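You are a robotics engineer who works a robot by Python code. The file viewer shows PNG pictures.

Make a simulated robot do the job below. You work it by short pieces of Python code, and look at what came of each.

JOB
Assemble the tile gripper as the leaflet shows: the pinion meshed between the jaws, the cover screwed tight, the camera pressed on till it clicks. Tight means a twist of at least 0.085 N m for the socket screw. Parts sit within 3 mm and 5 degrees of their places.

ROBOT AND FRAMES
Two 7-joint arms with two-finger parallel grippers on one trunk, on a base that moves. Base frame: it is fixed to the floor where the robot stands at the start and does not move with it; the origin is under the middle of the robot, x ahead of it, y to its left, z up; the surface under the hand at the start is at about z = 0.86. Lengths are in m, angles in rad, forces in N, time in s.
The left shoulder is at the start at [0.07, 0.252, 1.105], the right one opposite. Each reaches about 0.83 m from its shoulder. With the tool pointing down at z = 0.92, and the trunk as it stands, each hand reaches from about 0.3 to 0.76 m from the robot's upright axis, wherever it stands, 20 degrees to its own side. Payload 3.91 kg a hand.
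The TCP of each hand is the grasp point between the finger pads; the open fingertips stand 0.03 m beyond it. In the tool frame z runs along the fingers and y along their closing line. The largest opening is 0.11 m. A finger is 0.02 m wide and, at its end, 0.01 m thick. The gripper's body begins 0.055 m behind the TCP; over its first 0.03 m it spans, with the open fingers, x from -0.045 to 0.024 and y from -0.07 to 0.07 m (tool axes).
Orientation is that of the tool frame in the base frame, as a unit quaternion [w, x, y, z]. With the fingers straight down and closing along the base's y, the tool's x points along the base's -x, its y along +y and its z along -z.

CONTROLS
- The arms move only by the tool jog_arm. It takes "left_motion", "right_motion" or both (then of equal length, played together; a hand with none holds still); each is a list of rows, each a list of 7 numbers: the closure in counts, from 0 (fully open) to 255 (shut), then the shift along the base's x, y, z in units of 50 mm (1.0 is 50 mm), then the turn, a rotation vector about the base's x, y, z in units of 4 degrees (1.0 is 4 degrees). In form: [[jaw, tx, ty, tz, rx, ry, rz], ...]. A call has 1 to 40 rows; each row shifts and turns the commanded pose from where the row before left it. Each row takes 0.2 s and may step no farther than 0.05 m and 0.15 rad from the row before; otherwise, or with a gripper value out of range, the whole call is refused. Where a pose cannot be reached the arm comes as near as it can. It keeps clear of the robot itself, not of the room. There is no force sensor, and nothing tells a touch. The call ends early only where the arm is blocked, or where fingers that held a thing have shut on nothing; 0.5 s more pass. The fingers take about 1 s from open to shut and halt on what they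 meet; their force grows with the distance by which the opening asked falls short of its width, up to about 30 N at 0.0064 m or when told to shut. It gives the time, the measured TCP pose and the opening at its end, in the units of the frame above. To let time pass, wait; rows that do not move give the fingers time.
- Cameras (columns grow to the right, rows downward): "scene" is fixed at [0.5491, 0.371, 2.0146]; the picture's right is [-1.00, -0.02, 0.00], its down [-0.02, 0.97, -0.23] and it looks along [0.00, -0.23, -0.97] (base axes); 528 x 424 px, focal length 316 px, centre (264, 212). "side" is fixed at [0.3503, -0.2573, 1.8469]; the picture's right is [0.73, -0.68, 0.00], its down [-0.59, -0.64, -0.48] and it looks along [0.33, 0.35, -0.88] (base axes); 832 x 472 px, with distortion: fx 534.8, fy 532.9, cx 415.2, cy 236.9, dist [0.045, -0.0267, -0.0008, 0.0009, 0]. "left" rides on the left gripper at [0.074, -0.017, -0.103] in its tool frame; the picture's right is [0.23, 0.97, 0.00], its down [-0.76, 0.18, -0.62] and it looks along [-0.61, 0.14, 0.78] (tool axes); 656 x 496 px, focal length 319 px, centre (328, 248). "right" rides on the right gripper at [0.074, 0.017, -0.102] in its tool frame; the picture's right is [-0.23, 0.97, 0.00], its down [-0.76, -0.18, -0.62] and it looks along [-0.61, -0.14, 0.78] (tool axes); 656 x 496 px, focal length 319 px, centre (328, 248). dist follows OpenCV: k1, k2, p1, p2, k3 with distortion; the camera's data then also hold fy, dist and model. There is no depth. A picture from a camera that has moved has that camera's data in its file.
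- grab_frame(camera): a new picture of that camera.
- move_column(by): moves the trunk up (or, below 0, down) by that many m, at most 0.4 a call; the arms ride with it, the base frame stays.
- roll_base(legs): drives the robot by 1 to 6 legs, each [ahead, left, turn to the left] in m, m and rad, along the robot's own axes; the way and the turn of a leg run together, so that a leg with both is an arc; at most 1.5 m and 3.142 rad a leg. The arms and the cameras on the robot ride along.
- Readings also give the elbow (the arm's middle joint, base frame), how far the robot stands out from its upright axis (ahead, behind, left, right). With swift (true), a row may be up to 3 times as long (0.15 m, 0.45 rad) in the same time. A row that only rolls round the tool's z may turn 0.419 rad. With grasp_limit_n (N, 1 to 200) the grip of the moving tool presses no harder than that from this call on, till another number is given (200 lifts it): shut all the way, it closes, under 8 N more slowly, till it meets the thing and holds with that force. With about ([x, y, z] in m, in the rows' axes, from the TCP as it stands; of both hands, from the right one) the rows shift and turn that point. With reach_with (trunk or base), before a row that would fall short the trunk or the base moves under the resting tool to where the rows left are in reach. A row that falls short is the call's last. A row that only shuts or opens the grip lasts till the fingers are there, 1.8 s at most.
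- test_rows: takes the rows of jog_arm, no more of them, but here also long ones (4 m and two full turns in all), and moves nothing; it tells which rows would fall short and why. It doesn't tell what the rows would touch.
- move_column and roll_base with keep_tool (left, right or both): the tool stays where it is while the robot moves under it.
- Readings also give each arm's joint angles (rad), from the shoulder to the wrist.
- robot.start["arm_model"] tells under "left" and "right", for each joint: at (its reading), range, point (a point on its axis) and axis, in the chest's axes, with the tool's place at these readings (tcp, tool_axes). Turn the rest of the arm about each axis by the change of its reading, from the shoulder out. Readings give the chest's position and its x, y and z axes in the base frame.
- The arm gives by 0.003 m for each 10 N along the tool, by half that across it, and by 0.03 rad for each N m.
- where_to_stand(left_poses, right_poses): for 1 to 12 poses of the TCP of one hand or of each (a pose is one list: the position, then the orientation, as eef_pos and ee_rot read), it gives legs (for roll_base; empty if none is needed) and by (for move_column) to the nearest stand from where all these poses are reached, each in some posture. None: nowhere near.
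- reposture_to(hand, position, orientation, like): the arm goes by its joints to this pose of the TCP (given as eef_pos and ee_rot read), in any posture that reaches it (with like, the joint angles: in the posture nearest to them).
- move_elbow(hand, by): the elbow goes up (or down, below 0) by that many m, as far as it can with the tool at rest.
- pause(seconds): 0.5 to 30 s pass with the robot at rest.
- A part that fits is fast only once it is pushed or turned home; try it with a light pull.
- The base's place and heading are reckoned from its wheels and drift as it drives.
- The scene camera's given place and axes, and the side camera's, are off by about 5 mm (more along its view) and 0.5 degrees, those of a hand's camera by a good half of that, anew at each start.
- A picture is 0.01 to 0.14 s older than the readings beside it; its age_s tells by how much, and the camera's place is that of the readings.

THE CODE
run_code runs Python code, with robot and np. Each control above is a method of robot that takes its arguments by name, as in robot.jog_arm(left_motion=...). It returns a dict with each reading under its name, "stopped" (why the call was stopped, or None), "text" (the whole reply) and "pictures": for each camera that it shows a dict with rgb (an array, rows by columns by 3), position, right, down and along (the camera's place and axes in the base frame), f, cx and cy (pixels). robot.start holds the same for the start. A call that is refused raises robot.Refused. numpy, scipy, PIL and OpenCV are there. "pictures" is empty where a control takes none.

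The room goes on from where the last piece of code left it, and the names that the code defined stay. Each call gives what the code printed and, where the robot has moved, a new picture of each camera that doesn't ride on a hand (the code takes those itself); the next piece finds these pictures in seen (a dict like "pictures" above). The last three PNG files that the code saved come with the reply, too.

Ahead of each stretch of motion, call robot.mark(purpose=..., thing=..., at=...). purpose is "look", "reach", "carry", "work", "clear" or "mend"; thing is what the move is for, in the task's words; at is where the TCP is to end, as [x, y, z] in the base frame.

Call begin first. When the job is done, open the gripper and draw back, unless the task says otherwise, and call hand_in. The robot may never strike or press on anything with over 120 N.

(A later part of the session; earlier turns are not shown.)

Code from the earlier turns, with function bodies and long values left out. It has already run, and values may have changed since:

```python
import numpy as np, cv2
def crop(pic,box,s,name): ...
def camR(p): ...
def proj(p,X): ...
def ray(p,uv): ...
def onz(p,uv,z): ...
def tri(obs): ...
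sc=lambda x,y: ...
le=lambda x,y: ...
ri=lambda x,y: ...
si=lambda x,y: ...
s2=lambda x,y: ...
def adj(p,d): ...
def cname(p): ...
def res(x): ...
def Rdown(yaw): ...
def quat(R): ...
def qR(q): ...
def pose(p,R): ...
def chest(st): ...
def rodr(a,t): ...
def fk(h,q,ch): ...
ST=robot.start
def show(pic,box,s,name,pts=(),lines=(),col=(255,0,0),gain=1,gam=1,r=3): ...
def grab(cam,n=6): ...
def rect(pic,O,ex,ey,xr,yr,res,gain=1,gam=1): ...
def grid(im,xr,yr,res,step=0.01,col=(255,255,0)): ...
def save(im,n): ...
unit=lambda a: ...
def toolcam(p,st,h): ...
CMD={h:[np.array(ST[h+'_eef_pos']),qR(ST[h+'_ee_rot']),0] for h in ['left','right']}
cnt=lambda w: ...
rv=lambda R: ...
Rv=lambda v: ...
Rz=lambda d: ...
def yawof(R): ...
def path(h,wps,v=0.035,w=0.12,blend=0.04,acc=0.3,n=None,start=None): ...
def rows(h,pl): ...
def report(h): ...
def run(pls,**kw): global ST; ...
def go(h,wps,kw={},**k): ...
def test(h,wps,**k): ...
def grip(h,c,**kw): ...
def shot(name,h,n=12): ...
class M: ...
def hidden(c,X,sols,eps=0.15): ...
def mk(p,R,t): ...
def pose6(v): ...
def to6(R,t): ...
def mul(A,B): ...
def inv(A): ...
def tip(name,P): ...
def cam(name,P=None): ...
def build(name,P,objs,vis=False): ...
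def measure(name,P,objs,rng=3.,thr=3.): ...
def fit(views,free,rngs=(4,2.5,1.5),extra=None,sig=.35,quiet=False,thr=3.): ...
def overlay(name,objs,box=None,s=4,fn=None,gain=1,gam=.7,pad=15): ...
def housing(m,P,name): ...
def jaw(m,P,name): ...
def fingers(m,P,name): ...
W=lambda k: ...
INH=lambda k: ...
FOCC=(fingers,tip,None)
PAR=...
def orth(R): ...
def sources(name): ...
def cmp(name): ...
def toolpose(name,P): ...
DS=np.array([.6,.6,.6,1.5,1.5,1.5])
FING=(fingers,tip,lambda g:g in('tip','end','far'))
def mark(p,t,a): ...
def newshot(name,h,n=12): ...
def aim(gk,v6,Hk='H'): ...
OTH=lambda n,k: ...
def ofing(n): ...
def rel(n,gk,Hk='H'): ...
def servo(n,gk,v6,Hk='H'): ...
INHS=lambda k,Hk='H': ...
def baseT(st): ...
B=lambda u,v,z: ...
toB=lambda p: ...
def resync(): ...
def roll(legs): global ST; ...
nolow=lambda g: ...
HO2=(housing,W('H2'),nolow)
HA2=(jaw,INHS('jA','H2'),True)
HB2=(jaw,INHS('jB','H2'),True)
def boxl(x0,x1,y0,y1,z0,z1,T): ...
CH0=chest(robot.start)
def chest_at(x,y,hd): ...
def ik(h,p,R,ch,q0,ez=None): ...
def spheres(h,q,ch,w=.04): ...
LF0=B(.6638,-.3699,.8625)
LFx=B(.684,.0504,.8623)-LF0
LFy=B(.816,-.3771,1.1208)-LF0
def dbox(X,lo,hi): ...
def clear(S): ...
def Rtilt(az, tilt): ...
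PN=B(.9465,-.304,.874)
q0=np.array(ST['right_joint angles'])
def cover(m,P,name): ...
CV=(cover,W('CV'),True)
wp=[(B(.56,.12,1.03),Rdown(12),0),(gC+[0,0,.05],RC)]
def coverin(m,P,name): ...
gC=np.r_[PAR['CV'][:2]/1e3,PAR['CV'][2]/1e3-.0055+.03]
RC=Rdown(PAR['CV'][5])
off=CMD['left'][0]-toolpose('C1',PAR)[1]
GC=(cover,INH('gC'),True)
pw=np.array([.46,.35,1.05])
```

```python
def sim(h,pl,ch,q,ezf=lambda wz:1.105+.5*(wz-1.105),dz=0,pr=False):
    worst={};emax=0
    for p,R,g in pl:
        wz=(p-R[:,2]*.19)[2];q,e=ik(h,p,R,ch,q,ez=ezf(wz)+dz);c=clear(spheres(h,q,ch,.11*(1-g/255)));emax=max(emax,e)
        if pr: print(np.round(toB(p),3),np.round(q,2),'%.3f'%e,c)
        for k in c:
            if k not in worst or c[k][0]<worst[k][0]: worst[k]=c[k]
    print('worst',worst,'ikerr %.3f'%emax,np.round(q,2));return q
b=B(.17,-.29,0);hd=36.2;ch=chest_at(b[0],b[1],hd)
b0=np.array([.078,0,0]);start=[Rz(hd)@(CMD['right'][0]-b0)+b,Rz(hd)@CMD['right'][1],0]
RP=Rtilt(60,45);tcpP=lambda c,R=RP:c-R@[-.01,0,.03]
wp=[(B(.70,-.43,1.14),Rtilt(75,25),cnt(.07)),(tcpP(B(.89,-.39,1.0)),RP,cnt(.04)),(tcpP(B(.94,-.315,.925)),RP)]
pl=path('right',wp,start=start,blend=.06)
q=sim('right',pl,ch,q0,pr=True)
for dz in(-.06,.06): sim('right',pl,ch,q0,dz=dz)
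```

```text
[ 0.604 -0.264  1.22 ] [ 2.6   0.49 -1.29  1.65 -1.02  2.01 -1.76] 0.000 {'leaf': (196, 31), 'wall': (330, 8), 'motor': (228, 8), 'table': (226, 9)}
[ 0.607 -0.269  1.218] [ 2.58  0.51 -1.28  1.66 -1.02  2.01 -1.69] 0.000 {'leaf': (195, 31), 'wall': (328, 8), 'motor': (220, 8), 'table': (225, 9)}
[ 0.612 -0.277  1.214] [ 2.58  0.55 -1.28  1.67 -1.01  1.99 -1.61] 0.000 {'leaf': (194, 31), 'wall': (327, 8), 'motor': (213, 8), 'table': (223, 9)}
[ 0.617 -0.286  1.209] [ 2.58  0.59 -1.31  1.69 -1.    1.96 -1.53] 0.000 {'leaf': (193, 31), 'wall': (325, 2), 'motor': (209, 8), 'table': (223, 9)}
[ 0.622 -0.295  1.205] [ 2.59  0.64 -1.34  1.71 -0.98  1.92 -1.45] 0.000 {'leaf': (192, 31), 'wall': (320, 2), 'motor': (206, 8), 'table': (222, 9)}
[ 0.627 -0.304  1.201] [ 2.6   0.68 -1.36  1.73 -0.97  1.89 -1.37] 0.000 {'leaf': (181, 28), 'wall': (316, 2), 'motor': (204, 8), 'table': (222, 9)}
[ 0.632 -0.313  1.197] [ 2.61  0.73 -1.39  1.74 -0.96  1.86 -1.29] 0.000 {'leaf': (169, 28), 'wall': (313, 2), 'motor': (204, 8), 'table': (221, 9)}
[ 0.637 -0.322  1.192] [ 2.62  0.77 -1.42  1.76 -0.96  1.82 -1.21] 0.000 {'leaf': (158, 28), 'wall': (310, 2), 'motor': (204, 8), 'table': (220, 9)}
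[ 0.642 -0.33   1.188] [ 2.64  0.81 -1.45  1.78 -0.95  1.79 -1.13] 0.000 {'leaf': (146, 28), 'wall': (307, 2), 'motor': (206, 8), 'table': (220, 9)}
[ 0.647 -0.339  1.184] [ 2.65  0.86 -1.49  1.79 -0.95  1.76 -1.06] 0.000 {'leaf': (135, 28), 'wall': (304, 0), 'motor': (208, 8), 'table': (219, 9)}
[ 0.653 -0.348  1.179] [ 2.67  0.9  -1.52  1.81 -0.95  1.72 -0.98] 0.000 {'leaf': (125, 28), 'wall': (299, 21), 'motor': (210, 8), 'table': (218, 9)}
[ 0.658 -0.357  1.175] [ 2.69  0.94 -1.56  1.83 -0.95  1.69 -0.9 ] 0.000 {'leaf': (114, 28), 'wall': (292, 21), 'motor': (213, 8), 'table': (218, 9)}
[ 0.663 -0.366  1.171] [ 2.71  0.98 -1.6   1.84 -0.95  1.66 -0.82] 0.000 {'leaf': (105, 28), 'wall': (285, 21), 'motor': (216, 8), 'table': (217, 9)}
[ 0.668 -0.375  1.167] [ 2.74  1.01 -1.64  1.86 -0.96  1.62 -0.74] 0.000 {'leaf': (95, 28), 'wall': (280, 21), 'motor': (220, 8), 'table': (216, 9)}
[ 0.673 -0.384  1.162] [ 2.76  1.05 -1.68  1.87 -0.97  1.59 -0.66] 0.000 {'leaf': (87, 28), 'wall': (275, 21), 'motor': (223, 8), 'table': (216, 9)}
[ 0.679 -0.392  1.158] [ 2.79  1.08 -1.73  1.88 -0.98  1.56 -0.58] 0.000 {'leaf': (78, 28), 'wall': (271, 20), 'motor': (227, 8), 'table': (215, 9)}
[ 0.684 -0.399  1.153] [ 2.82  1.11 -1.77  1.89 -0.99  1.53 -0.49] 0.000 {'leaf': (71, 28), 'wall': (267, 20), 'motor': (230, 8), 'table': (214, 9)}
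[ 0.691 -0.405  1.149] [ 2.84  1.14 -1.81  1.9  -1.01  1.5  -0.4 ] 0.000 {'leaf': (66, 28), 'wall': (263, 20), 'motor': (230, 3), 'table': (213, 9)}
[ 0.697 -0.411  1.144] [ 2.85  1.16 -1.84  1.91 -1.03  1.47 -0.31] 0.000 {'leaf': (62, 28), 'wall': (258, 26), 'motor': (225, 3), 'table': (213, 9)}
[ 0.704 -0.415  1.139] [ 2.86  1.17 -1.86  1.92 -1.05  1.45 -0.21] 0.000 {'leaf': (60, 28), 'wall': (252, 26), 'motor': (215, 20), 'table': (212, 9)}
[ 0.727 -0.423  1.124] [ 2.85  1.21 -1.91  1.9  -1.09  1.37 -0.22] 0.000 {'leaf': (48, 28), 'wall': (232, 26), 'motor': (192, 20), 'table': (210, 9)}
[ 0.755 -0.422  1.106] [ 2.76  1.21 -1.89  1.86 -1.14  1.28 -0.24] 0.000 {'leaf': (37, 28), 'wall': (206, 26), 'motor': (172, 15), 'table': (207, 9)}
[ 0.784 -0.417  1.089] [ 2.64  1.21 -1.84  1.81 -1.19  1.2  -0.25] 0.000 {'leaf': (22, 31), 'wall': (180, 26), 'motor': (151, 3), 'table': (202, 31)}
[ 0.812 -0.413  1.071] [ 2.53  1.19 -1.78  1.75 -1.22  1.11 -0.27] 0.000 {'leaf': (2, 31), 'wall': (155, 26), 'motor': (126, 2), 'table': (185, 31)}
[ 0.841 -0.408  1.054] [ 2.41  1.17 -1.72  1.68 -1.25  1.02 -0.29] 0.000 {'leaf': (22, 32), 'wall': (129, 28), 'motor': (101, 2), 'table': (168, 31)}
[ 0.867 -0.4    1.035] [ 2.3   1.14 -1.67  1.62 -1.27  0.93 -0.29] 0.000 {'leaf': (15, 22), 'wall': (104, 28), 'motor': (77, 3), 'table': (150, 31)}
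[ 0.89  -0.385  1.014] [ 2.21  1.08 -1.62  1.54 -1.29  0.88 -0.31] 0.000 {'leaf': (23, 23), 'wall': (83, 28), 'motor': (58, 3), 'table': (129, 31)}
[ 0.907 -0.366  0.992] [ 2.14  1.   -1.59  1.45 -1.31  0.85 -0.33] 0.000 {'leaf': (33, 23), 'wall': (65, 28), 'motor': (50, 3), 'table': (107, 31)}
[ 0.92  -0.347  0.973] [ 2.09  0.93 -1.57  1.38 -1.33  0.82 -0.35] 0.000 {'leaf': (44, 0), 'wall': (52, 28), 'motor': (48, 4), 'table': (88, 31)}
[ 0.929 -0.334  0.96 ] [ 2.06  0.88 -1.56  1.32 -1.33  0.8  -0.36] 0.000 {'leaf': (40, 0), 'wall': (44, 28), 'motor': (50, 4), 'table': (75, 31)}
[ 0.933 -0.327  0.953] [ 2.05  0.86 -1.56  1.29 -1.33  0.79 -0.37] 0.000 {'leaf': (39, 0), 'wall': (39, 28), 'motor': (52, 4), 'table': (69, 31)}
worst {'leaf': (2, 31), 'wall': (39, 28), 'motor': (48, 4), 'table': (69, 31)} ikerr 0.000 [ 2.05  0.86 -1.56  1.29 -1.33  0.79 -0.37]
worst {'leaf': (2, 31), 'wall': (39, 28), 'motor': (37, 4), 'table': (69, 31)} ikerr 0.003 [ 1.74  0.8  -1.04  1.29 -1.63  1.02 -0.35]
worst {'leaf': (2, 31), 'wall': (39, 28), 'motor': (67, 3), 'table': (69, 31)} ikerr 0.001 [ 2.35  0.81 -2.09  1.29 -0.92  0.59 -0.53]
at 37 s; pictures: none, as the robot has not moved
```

```python
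def base_now():
    c,R=chest(ST);hd=np.arctan2(-R[0,1],R[1,1]);return c[:2]-CH0[0][0]*np.array([np.cos(hd),np.sin(hd)]),hd
def leg_to(b,hd):
    x,a=base_now();t=np.radians(hd)-a;d=(Rv([0,0,-a-t/2])@np.r_[b[:2]-x,0])[:2]/np.sinc(t/2/np.pi)
    return [float(d[0]),float(d[1]),float(t)]
mark('reach','pinion',tcpP(PN))
lg=leg_to(b,hd);print(lg)
roll([lg]);print(toB(np.r_[base_now()[0],0]),np.degrees(base_now()[1]))
wp=[(B(.765,-.48,1.14),Rtilt(70,32),cnt(.05)),(tcpP(B(.905,-.415,1.03)),RP,cnt(.04)),(tcpP(B(.94,-.315,.925)),RP)]
pl=path('right',wp,blend=.06)
for dz in(-.06,0,.06): sim('right',pl,chest(ST),np.array(ST['right_joint angles']),dz=dz)
test('right',wp,blend=.06)
newshot('P0l','left');newshot('P0','right')
LEAF=[np.array([LF0,LF0+LFx,LF0+LFx+LFy,LF0+LFy,LF0])]
overlay('P0l',[HO2,HA2,HB2,GC,FOCC],(0,0,656,400),2,'a.png')
show(cam('P0'),(0,0,656,400),2,'b.png',lines=LEAF)
```

```text
[0.0873802275264254, -0.27582824224976543, 0.6326091890512808]
left t 44.7 pos [0.3434 0.281  1.0514] err mm [0.2 0.8 0.3] rot err mrad [ 0.  -0.1 -0.9] w 0.0914 
  q [2.309, 1.295, -1.363, 2.169, 1.868, -1.883, 0.143] elbow [0.0562, 0.3408, 1.1344] chest [0.2783, -0.1966, 1.1154] stopped stopped in leg 1: the robot was blocked (the scanner: something stands in the base's way); the commanded pose is now the measured one
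right t 44.7 pos [ 0.6436 -0.0844  1.2226] err mm [-0.2  0.2  0.2] rot err mrad [ 1.8 -0.6  1.3] w 0.1099 
  q [2.611, 0.483, -1.299, 1.644, -1.014, 2.009, -1.785] elbow [0.7259, -0.3437, 1.2678] chest [0.2783, -0.1966, 1.1154] stopped stopped in leg 1: the robot was blocked (the scanner: something stands in the base's way); the commanded pose is now the measured one
[0.2354, -0.2275, 0.617] [0.46, 0.301, 0.634, 0.453]
[ 0.1626 -0.2839  0.    ] 35.49238680114171
worst {'leaf': (36, 22), 'wall': (39, 28), 'motor': (40, 4), 'table': (69, 31)} ikerr 0.003 [ 1.75  0.77 -1.03  1.24 -1.62  1.03 -0.39]
worst {'leaf': (36, 22), 'wall': (39, 28), 'motor': (53, 3), 'table': (69, 31)} ikerr 0.000 [ 2.04  0.83 -1.56  1.24 -1.29  0.8  -0.43]
worst {'leaf': (36, 22), 'wall': (39, 28), 'motor': (71, 3), 'table': (69, 31)} ikerr 0.001 [ 2.34  0.77 -2.09  1.24 -0.85  0.6  -0.6 ]
every row is in reach
at 45 s; pictures: scene, side, a.png, b.png
```

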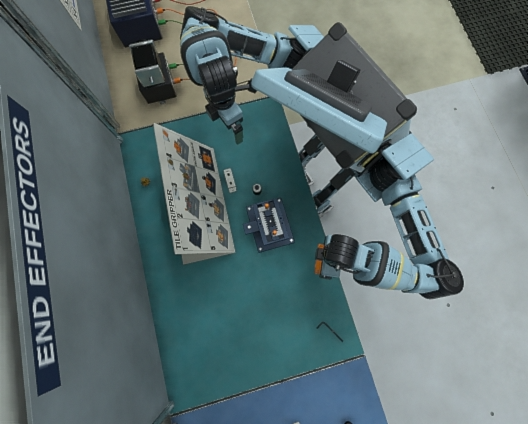

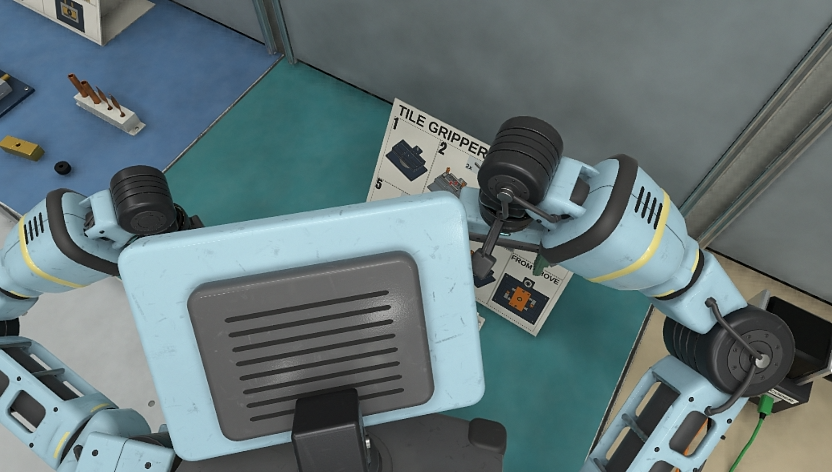

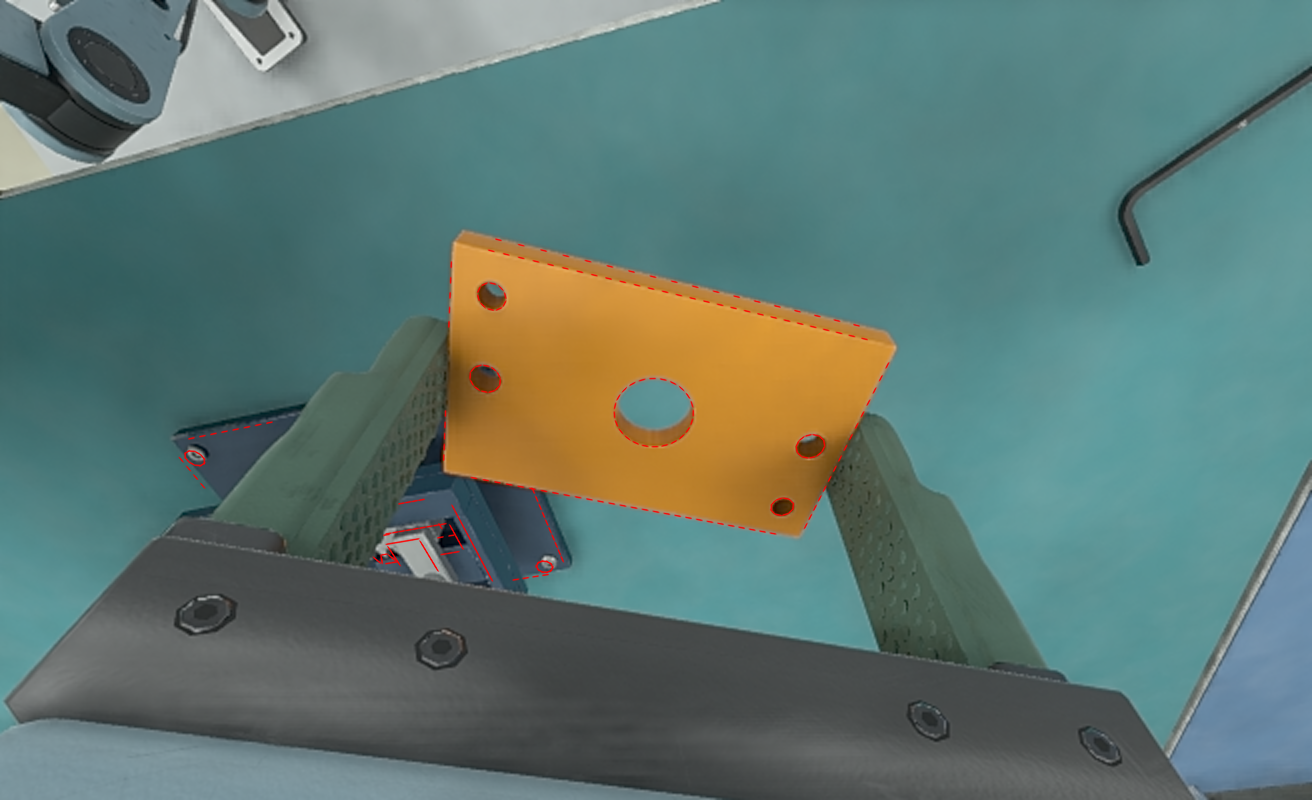

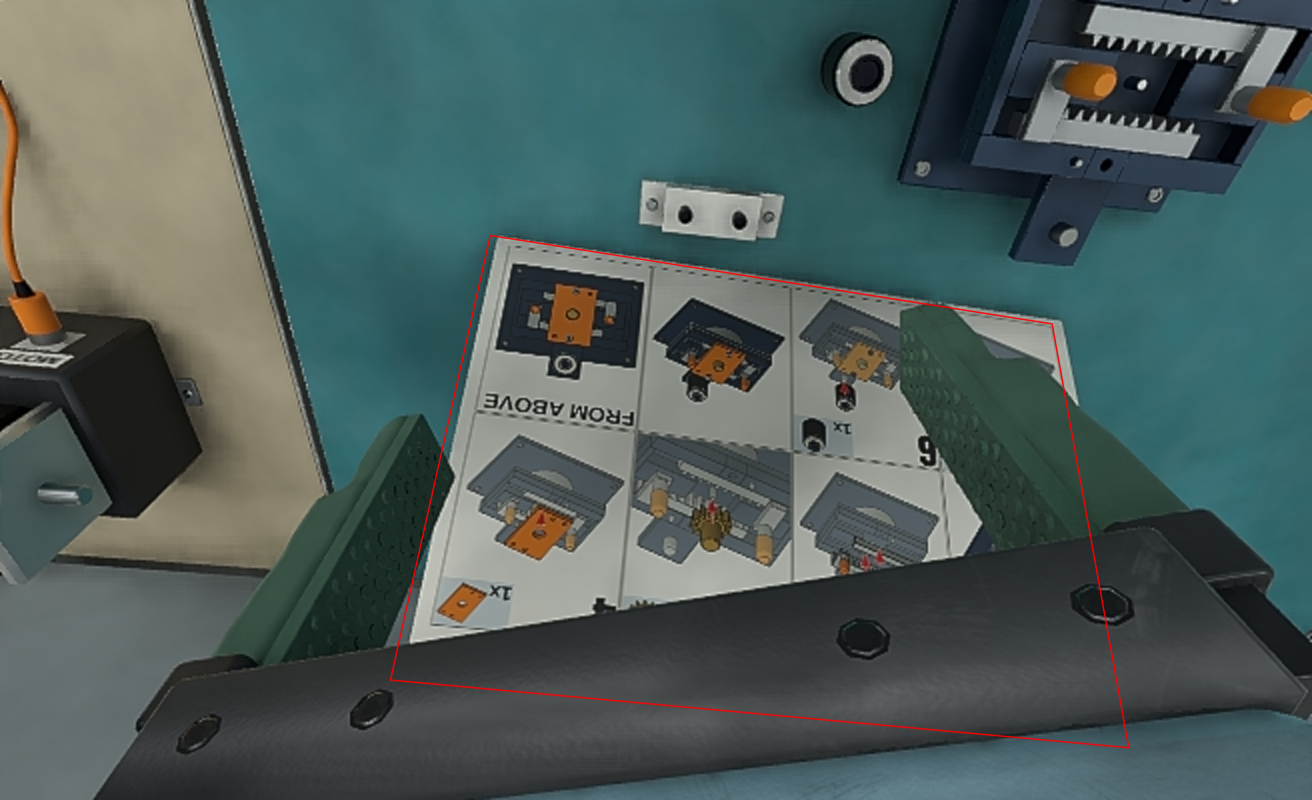

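```python
PAR['H3']=PAR['H2'].copy()
def hset(k): return (housing,W(k),nolow),(jaw,INHS('jA',k),True),(jaw,INHS('jB',k),True)
HO3,HA3,HB3=hset('H3')
fit({'P0':[HO3,HA3,HB3,FOCC]},{'H3':[8,8,.3,0,0,1],'d_P0':DS},(7,5,3,2,1.5));print(PAR['H2'])
go('right',wp[:1],w=0.14)
newshot('P1','right')
print(clear(spheres('right',np.array(ST['right_joint angles']),chest(ST))))
show(cam('P1'),(0,0,656,496),2,'a.png',pts=[PN],lines=LEAF+[np.array([B(1.02,-.5,.859),B(1.02,-.1,.859)])])
```

```text
P0 n 674 med|r| 0.22; 
   H3 [512.33 138.25 927.28   0.     0.   -73.46] +- [0.75 0.7  0.28 0.1 ]
   d_P0 [ 0.02 -0.02  0.89 -1.92  0.79 -0.05] +- [0.6  0.6  0.42 1.01 1.07 1.49]

[515.2551 134.7124 927.4977   0.       0.     -73.7919]
right t 48.8 pos [ 0.8685 -0.2482  1.1399] err mm [-0.  -0.7 -0.1] rot err mrad [ 2.1 -3.3  0.6] w 0.0496 
  q [2.536, 1.279, -1.534, 1.707, -1.152, 1.494, -0.372] elbow [0.7077, -0.5788, 1.162] chest [0.2793, -0.1959, 1.117] stopped None
{'leaf': (92, 28), 'wall': (196, 26), 'motor': (156, 15), 'table': (202, 9)}
at 49 s; pictures: scene, side, a.png
```

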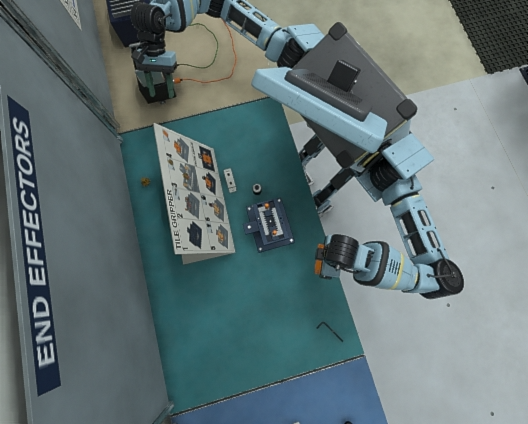

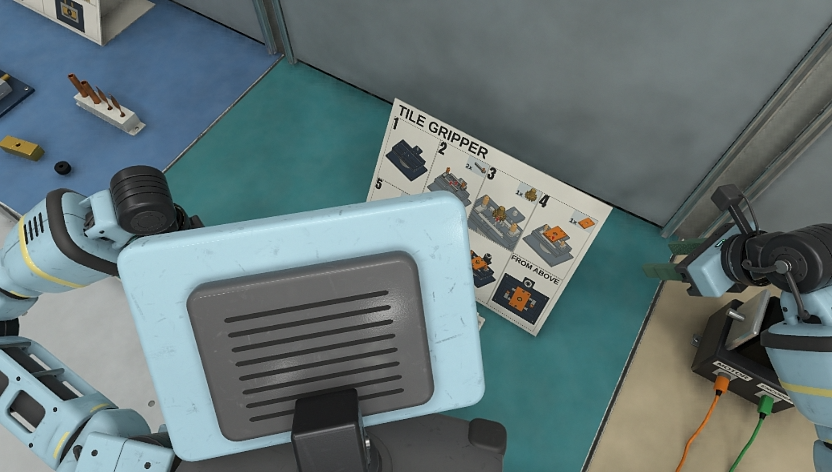

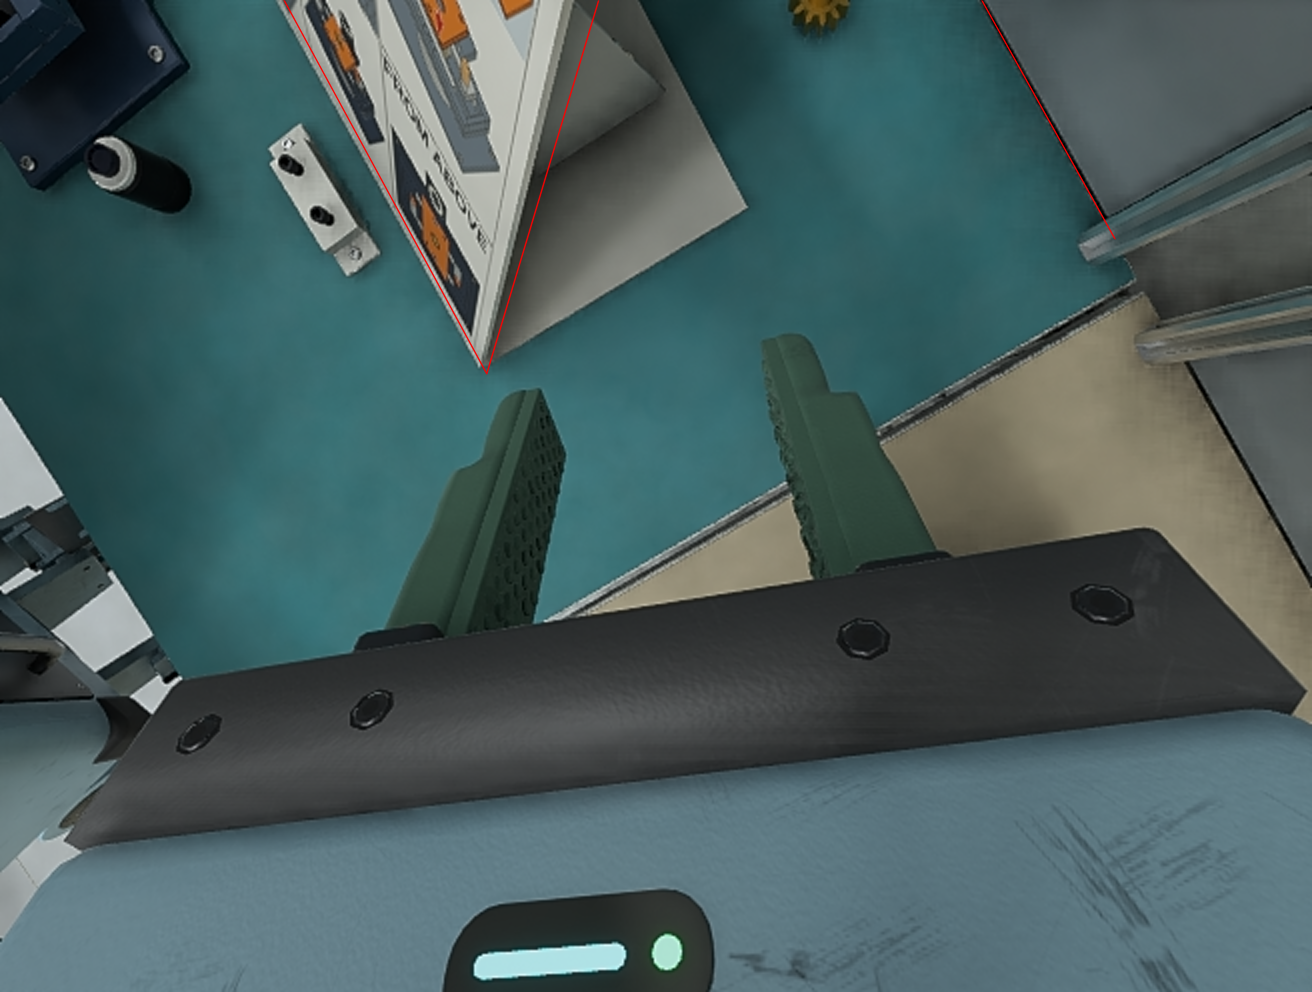

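```python
D3=mul(pose6(PAR['H3']),inv(pose6(PAR['H'])));dr=D3[0]@PN+D3[1]-PN;print(dr)
via2=tcpP(B(.905,-.415,1.03))+dr
go('right',[(via2,RP,cnt(.04)),(tcpP(B(.941,-.313,.925))+dr,RP)],blend=.06,v=0.028)
newshot('P2','right')
print(clear(spheres('right',np.array(ST['right_joint angles']),chest(ST))))
show(cam('P2'),(0,0,656,400),2,'a.png',pts=[PN+dr],lines=[np.array([B(1.02,-.4,.859),B(1.02,-.2,.859)])])
show(cam('P2'),(260,80,400,220),8,'b.png',gam=.7)
```

```text
[-0.0026  0.0068 -0.0002]
right t 52.0 pos [ 0.9855 -0.0424  0.9534] err mm [0.5 2.6 0.3] rot err mrad [-5.6 -1.7  2.1] w 0.0418 
  q [2.096, 0.806, -1.655, 1.23, -1.244, 0.766, -0.426] elbow [0.7748, -0.4242, 1.1096] chest [0.2795, -0.1957, 1.1165] stopped None
{'leaf': (32, 0), 'wall': (39, 28), 'motor': (67, 4), 'table': (68, 31)}
at 52 s; pictures: scene, side, a.png, b.png
```

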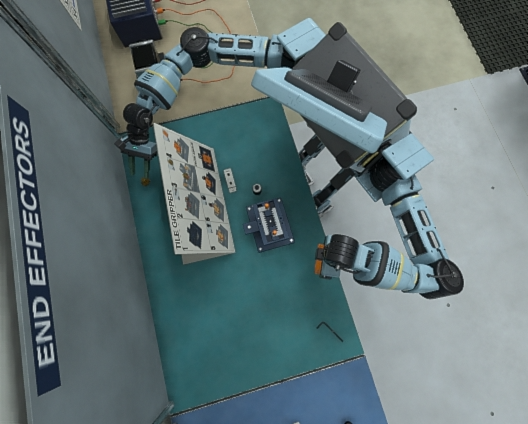

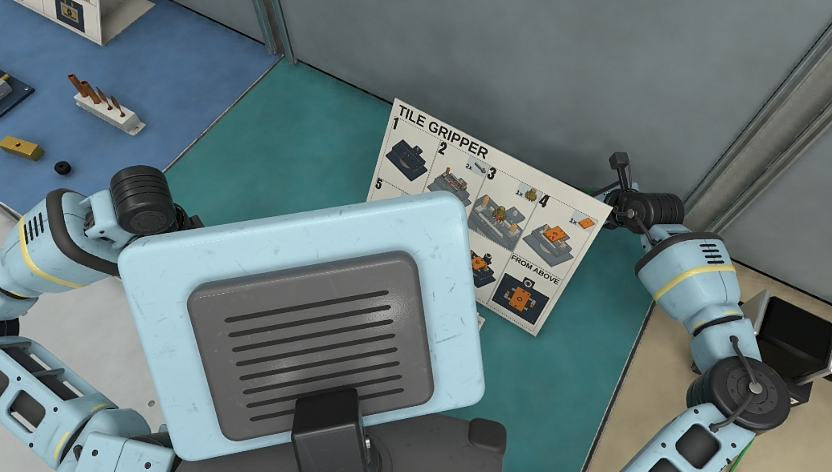

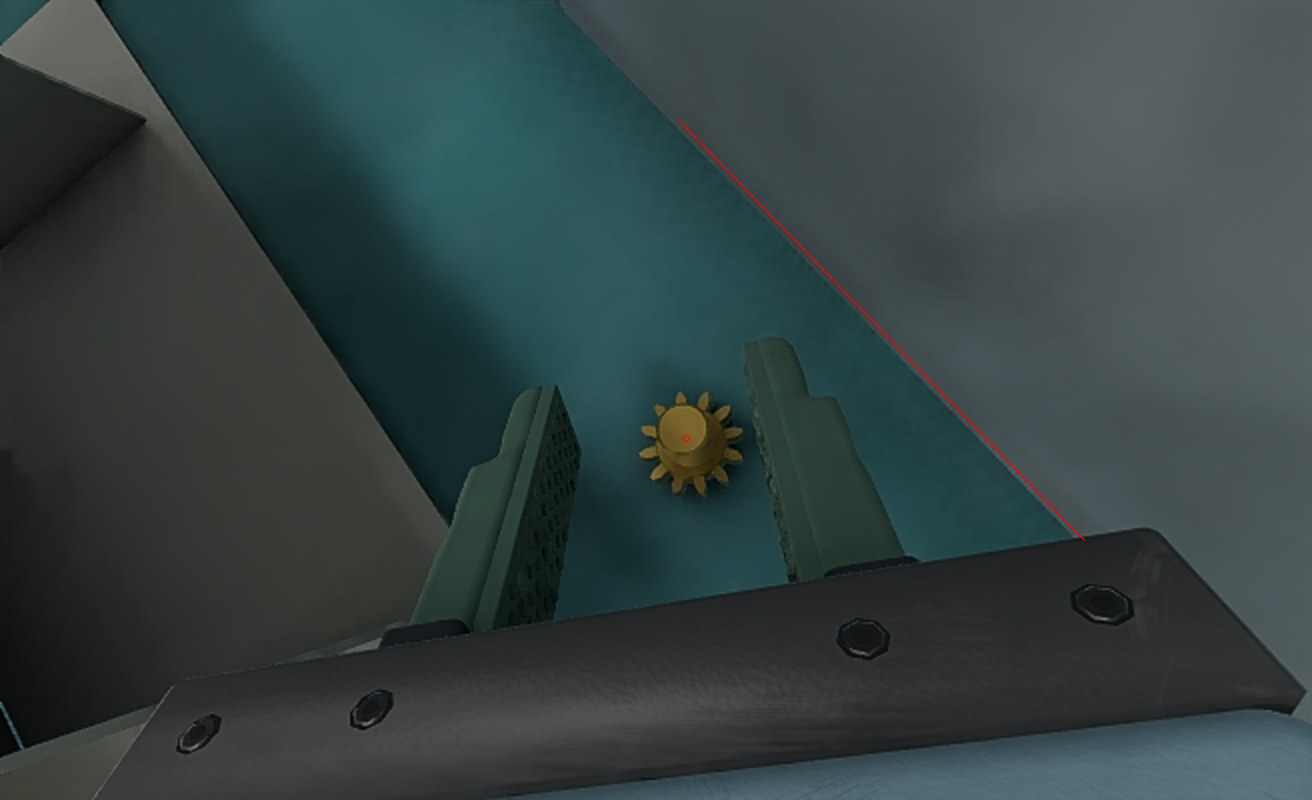

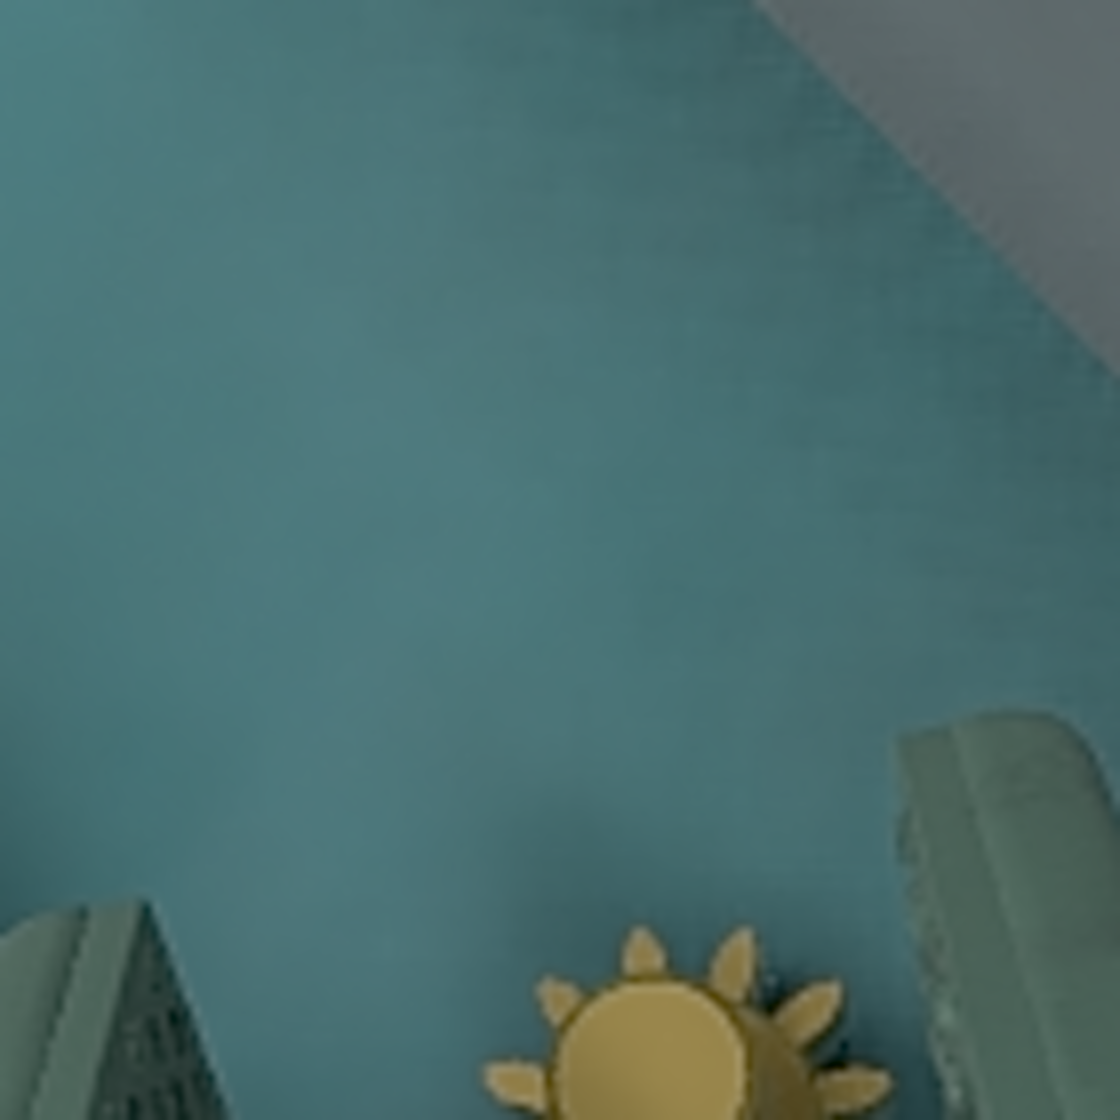

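```python
def pinion(m,P,name):
    for i in range(12):
        a=i*np.pi/6;e=np.array([np.cos(a),np.sin(a),0]);t=np.array([-np.sin(a),np.cos(a),0])
        for s in(1,-1):
            m.seg(e*12.3+s*t*P['pw0'],e*14.6+s*t*P['pw0'],1,'flank');m.seg(e*14.9+s*t*P['pw0'],e*P['pR']+s*t*P['pw1'],2,'flank',.25)
        m.seg(e*P['pR']-t*.3,e*P['pR']+t*.3,1,'tip')
    m.circ(0,0,P['phh'],P['phr'],24,'hubtop');m.sil(0,0,0,P['phh'],P['phr'],4,'hub');m.circ(0,0,0,P['phr'],24,'hubbot');m.cyl(0,0,0,P['phh'],P['phr']);m.cyl(0,0,-13,0,11.8)
c=cam('P2');pc=onz(c,(345.7,221.7),.872);t1=onz(c,(340.2,196),.872)
a=np.degrees(np.arctan2(*(t1-pc)[1::-1]));print(pc,np.linalg.norm(t1-pc),a)
for z in(.882,.886,.89,.894):print(z,onz(c,(341.3,214.5),z)-pc)
PAR.update(pw0=1.6,pw1=.45,pR=17.4,phh=18.,phr=7.5,PI=np.r_[pc*1e3,0,0,a])
PI=(pinion,W('PI'),True)
im0=show(c,(310,185,385,260),12,None,gam=.6)
fit({'P2':[PI,FOCC]},{'PI':[2,2,.5,0,0,5],'pw0':.3,'pw1':.3,'pR':.3,'phh':3,'phr':.5},(2,1.5,1.5))
save(np.hstack([im0,overlay('P2',[PI,FOCC],(310,185,385,260),12,gam=.6)]),'a.png')
overlay('P1',[PI,FOCC],(380,0,440,30),16,'b.png',gam=.6)
print(toB(onz(c,(450,180),.859)))
```

```text
[ 0.992  -0.0229  0.872 ] 0.017678688527727554 78.54845960426573
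0.882 [-0.0005  0.0032  0.01  ]
0.886 [-0.0004  0.0022  0.014 ]
0.89 [-0.0003  0.0012  0.018 ]
0.894 [-0.0002  0.0003  0.022 ]
P2 n 118 med|r| 0.10; 
   PI [991.75 -22.52 872.     0.     0.    79.09] +- [0.06 0.12 0.49 0.2 ]
   pw0 1.7 +- [0.07];   pw1 0.59 +- [0.12];   pR 17.25 +- [0.12];   phh 18.8 +- [0.64];   phr 7.78 +- [0.09];
[ 1.0176 -0.32    0.859 ]
at 52 s; pictures: a.png, b.png
```

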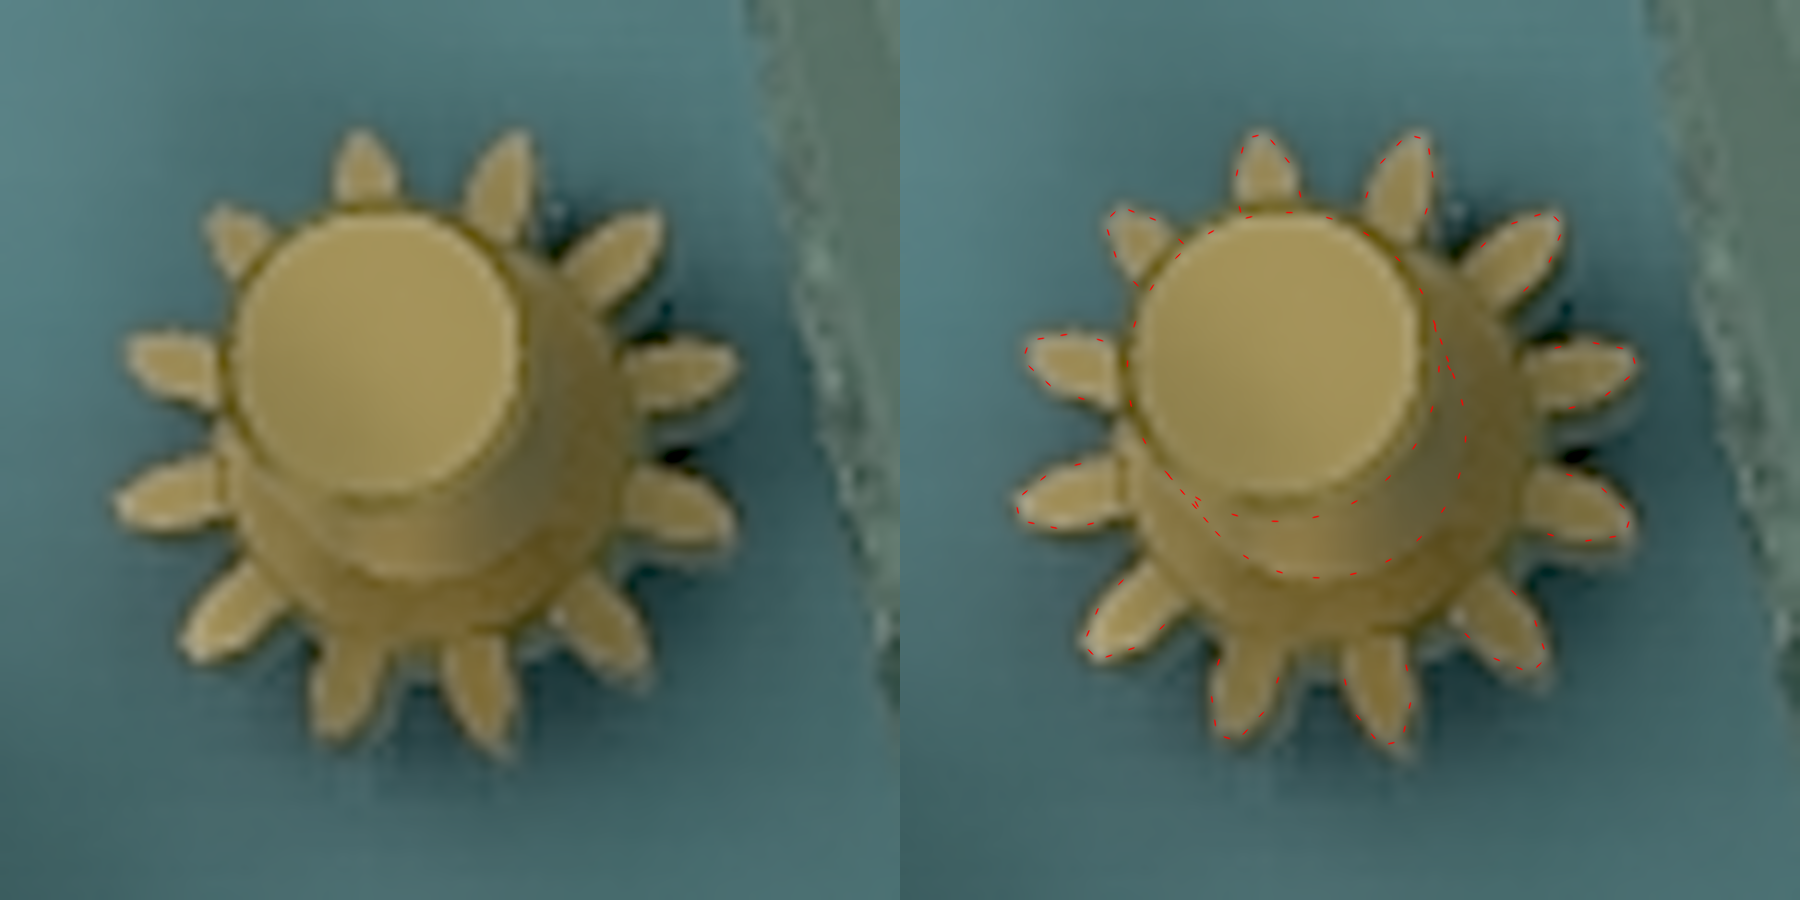

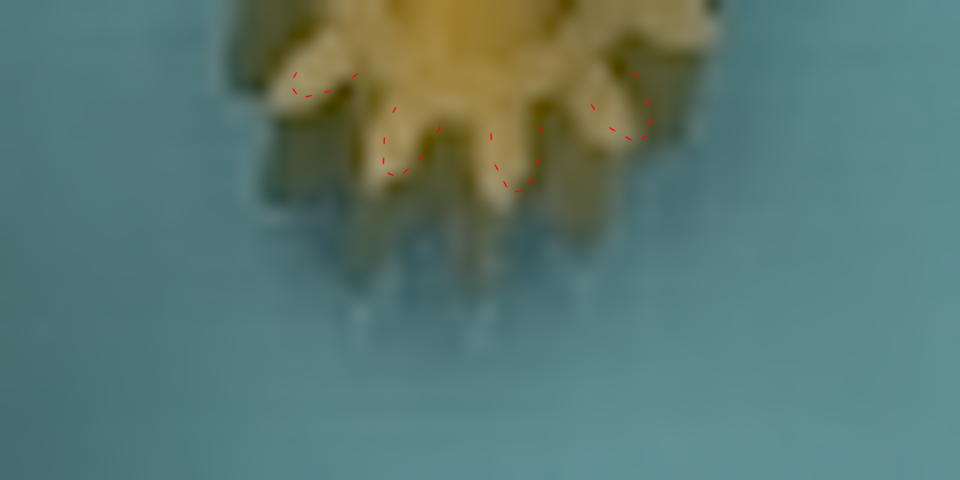

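```python
def pinion(m,P,name):
    for i in range(12):
        a=i*np.pi/6;e=np.array([np.cos(a),np.sin(a),0]);t=np.array([-np.sin(a),np.cos(a),0])
        for s in(1,-1):
            m.seg(e*12.3+s*t*P['pw0'],e*14.6+s*t*P['pw0'],1,'flank');m.seg(e*14.9+s*t*P['pw0'],e*P['pR']+s*t*P['pw1'],2,'flank',.25)
        m.seg(e*P['pR']-t*.3,e*P['pR']+t*.3,1,'tip')
    m.circ(0,0,P['phh'],P['pht'],24,'hubtop');m.circ(0,0,0,P['phr'],24,'hubbot');m.cyl(0,0,0,P['phh']-.8,P['phr']);m.cyl(0,0,-12,0,11.8)
PI=(pinion,W('PI'),True);PAR.update(pht=7.1,phh=22.5,phr=8.)
fit({'P2':[PI,FOCC],'P1':[PI,HO3,FOCC]},{'PI':[2,2,2,0,0,5],'d_P1':DS,'d_P2':DS,'pw0':.3,'pw1':.3,'pR':.3,'phh':3,'phr':.5,'pht':.5},(2,1.5,1.5))
gP=tcpP(PAR['PI'][:3]/1e3+[0,0,.004])
off=CMD['right'][0]-toolpose('P2',PAR)[1];print(off);cmp('P2')
sim('right',path('right',[(gP,RP)]),chest(ST),np.array(ST['right_joint angles']),dz=0.01)
go('right',[(gP+off+[0,0,.025],RP),(gP+off,RP)],v=.018,blend=.015)
newshot('P3','right')
fit({'P3':[PI,FOCC],'P2':[PI,FOCC],'P1':[PI,HO3,FOCC]},{'PI':[2,2,2,0,0,5],'d_P1':DS,'d_P2':DS,'d_P3':DS,'pw0':.3,'pw1':.3,'pR':.3,'phh':3,'phr':.5,'pht':.5},(4,3,2,1.5,1.5))
Rt,tt=toolpose('P3',PAR);print('corner - gear top',(tt+Rt@[-.01,0,.03])*1e3-PAR['PI'][:3])
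overlay('P3',[PI,FING],(250,140,450,300),7,'a.png',gam=.6)
```

```text
P2 n 120 med|r| 0.08; P1 n 82 med|r| 0.16; 
   PI [991.79 -22.51 871.63   0.     0.    79.1 ] +- [0.42 0.61 1.18 0.21]
   d_P1 [ 0.49  0.21 -0.22 -0.29 -1.76 -1.19] +- [0.48 0.45 0.48 1.13 1.   0.91]
   d_P2 [-0.01 -0.08 -0.02 -0.04 -0.09  0.  ] +- [0.43 0.46 0.58 1.48 1.43 1.5 ]
   pw0 1.69 +- [0.07];   pw1 0.67 +- [0.12];   pR 17.21 +- [0.14];   phh 21.86 +- [0.53];   phr 7.97 +- [0.14];   pht 6.98 +- [0.09];
[ 0.0001 -0.0013  0.0002]
P2 cam [984.5 -44.8 952.5] [-0.1  0.1 -0.6]
P2 tcp [985.5 -42.4 953.4] [ 0.1 -0.  -0.5]
P2 fk [984.9 -43.7 952.9] [0.1 0.2 1. ]
P2 cmd/fit [985.  -45.  953.1] [ 5.7  1.7 -2.6]
P2 fit [985.  -43.7 952.9] [0. 0. 0.]
worst {'leaf': (36, 0), 'wall': (33, 28), 'motor': (61, 4), 'table': (19, 31)} ikerr 0.000 [ 1.99  0.77 -1.63  1.17 -1.24  0.7  -0.48]
right t 53.5 pos [ 0.9876 -0.0369  0.903 ] err mm [-0.9  0.6 -1.1] rot err mrad [-5.6 -1.7  2.1] w 0.0418 
  q [1.998, 0.766, -1.642, 1.168, -1.239, 0.698, -0.487] elbow [0.7717, -0.4079, 1.0834] chest [0.2796, -0.1957, 1.1165] stopped None
P3 n 117 med|r| 0.07; P2 n 119 med|r| 0.07; P1 n 82 med|r| 0.15; 
   PI [991.51 -22.86 872.32   0.     0.    79.12] +- [0.33 0.47 0.98 0.14]
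   d_P1 [ 0.44  0.3  -0.3  -0.32 -1.77 -1.21] +- [0.47 0.42 0.46 1.13 0.97 0.86]
   d_P2 [-0.28 -0.28  0.05 -0.18 -0.    0.06] +- [0.35 0.37 0.54 1.44 1.43 1.43]
   d_P3 [ 0.5   0.16 -0.16  0.06 -0.02 -0.05] +- [0.35 0.37 0.5  1.46 1.4  1.43]
   pw0 1.68 +- [0.05];   pw1 0.64 +- [0.08];   pR 17.19 +- [0.12];   phh 21.9 +- [0.31];   phr 7.98 +- [0.09];   pht 6.98 +- [0.06];
corner - gear top [-0.0035 -0.1678  2.6654]
at 54 s; pictures: scene, side, a.png
```

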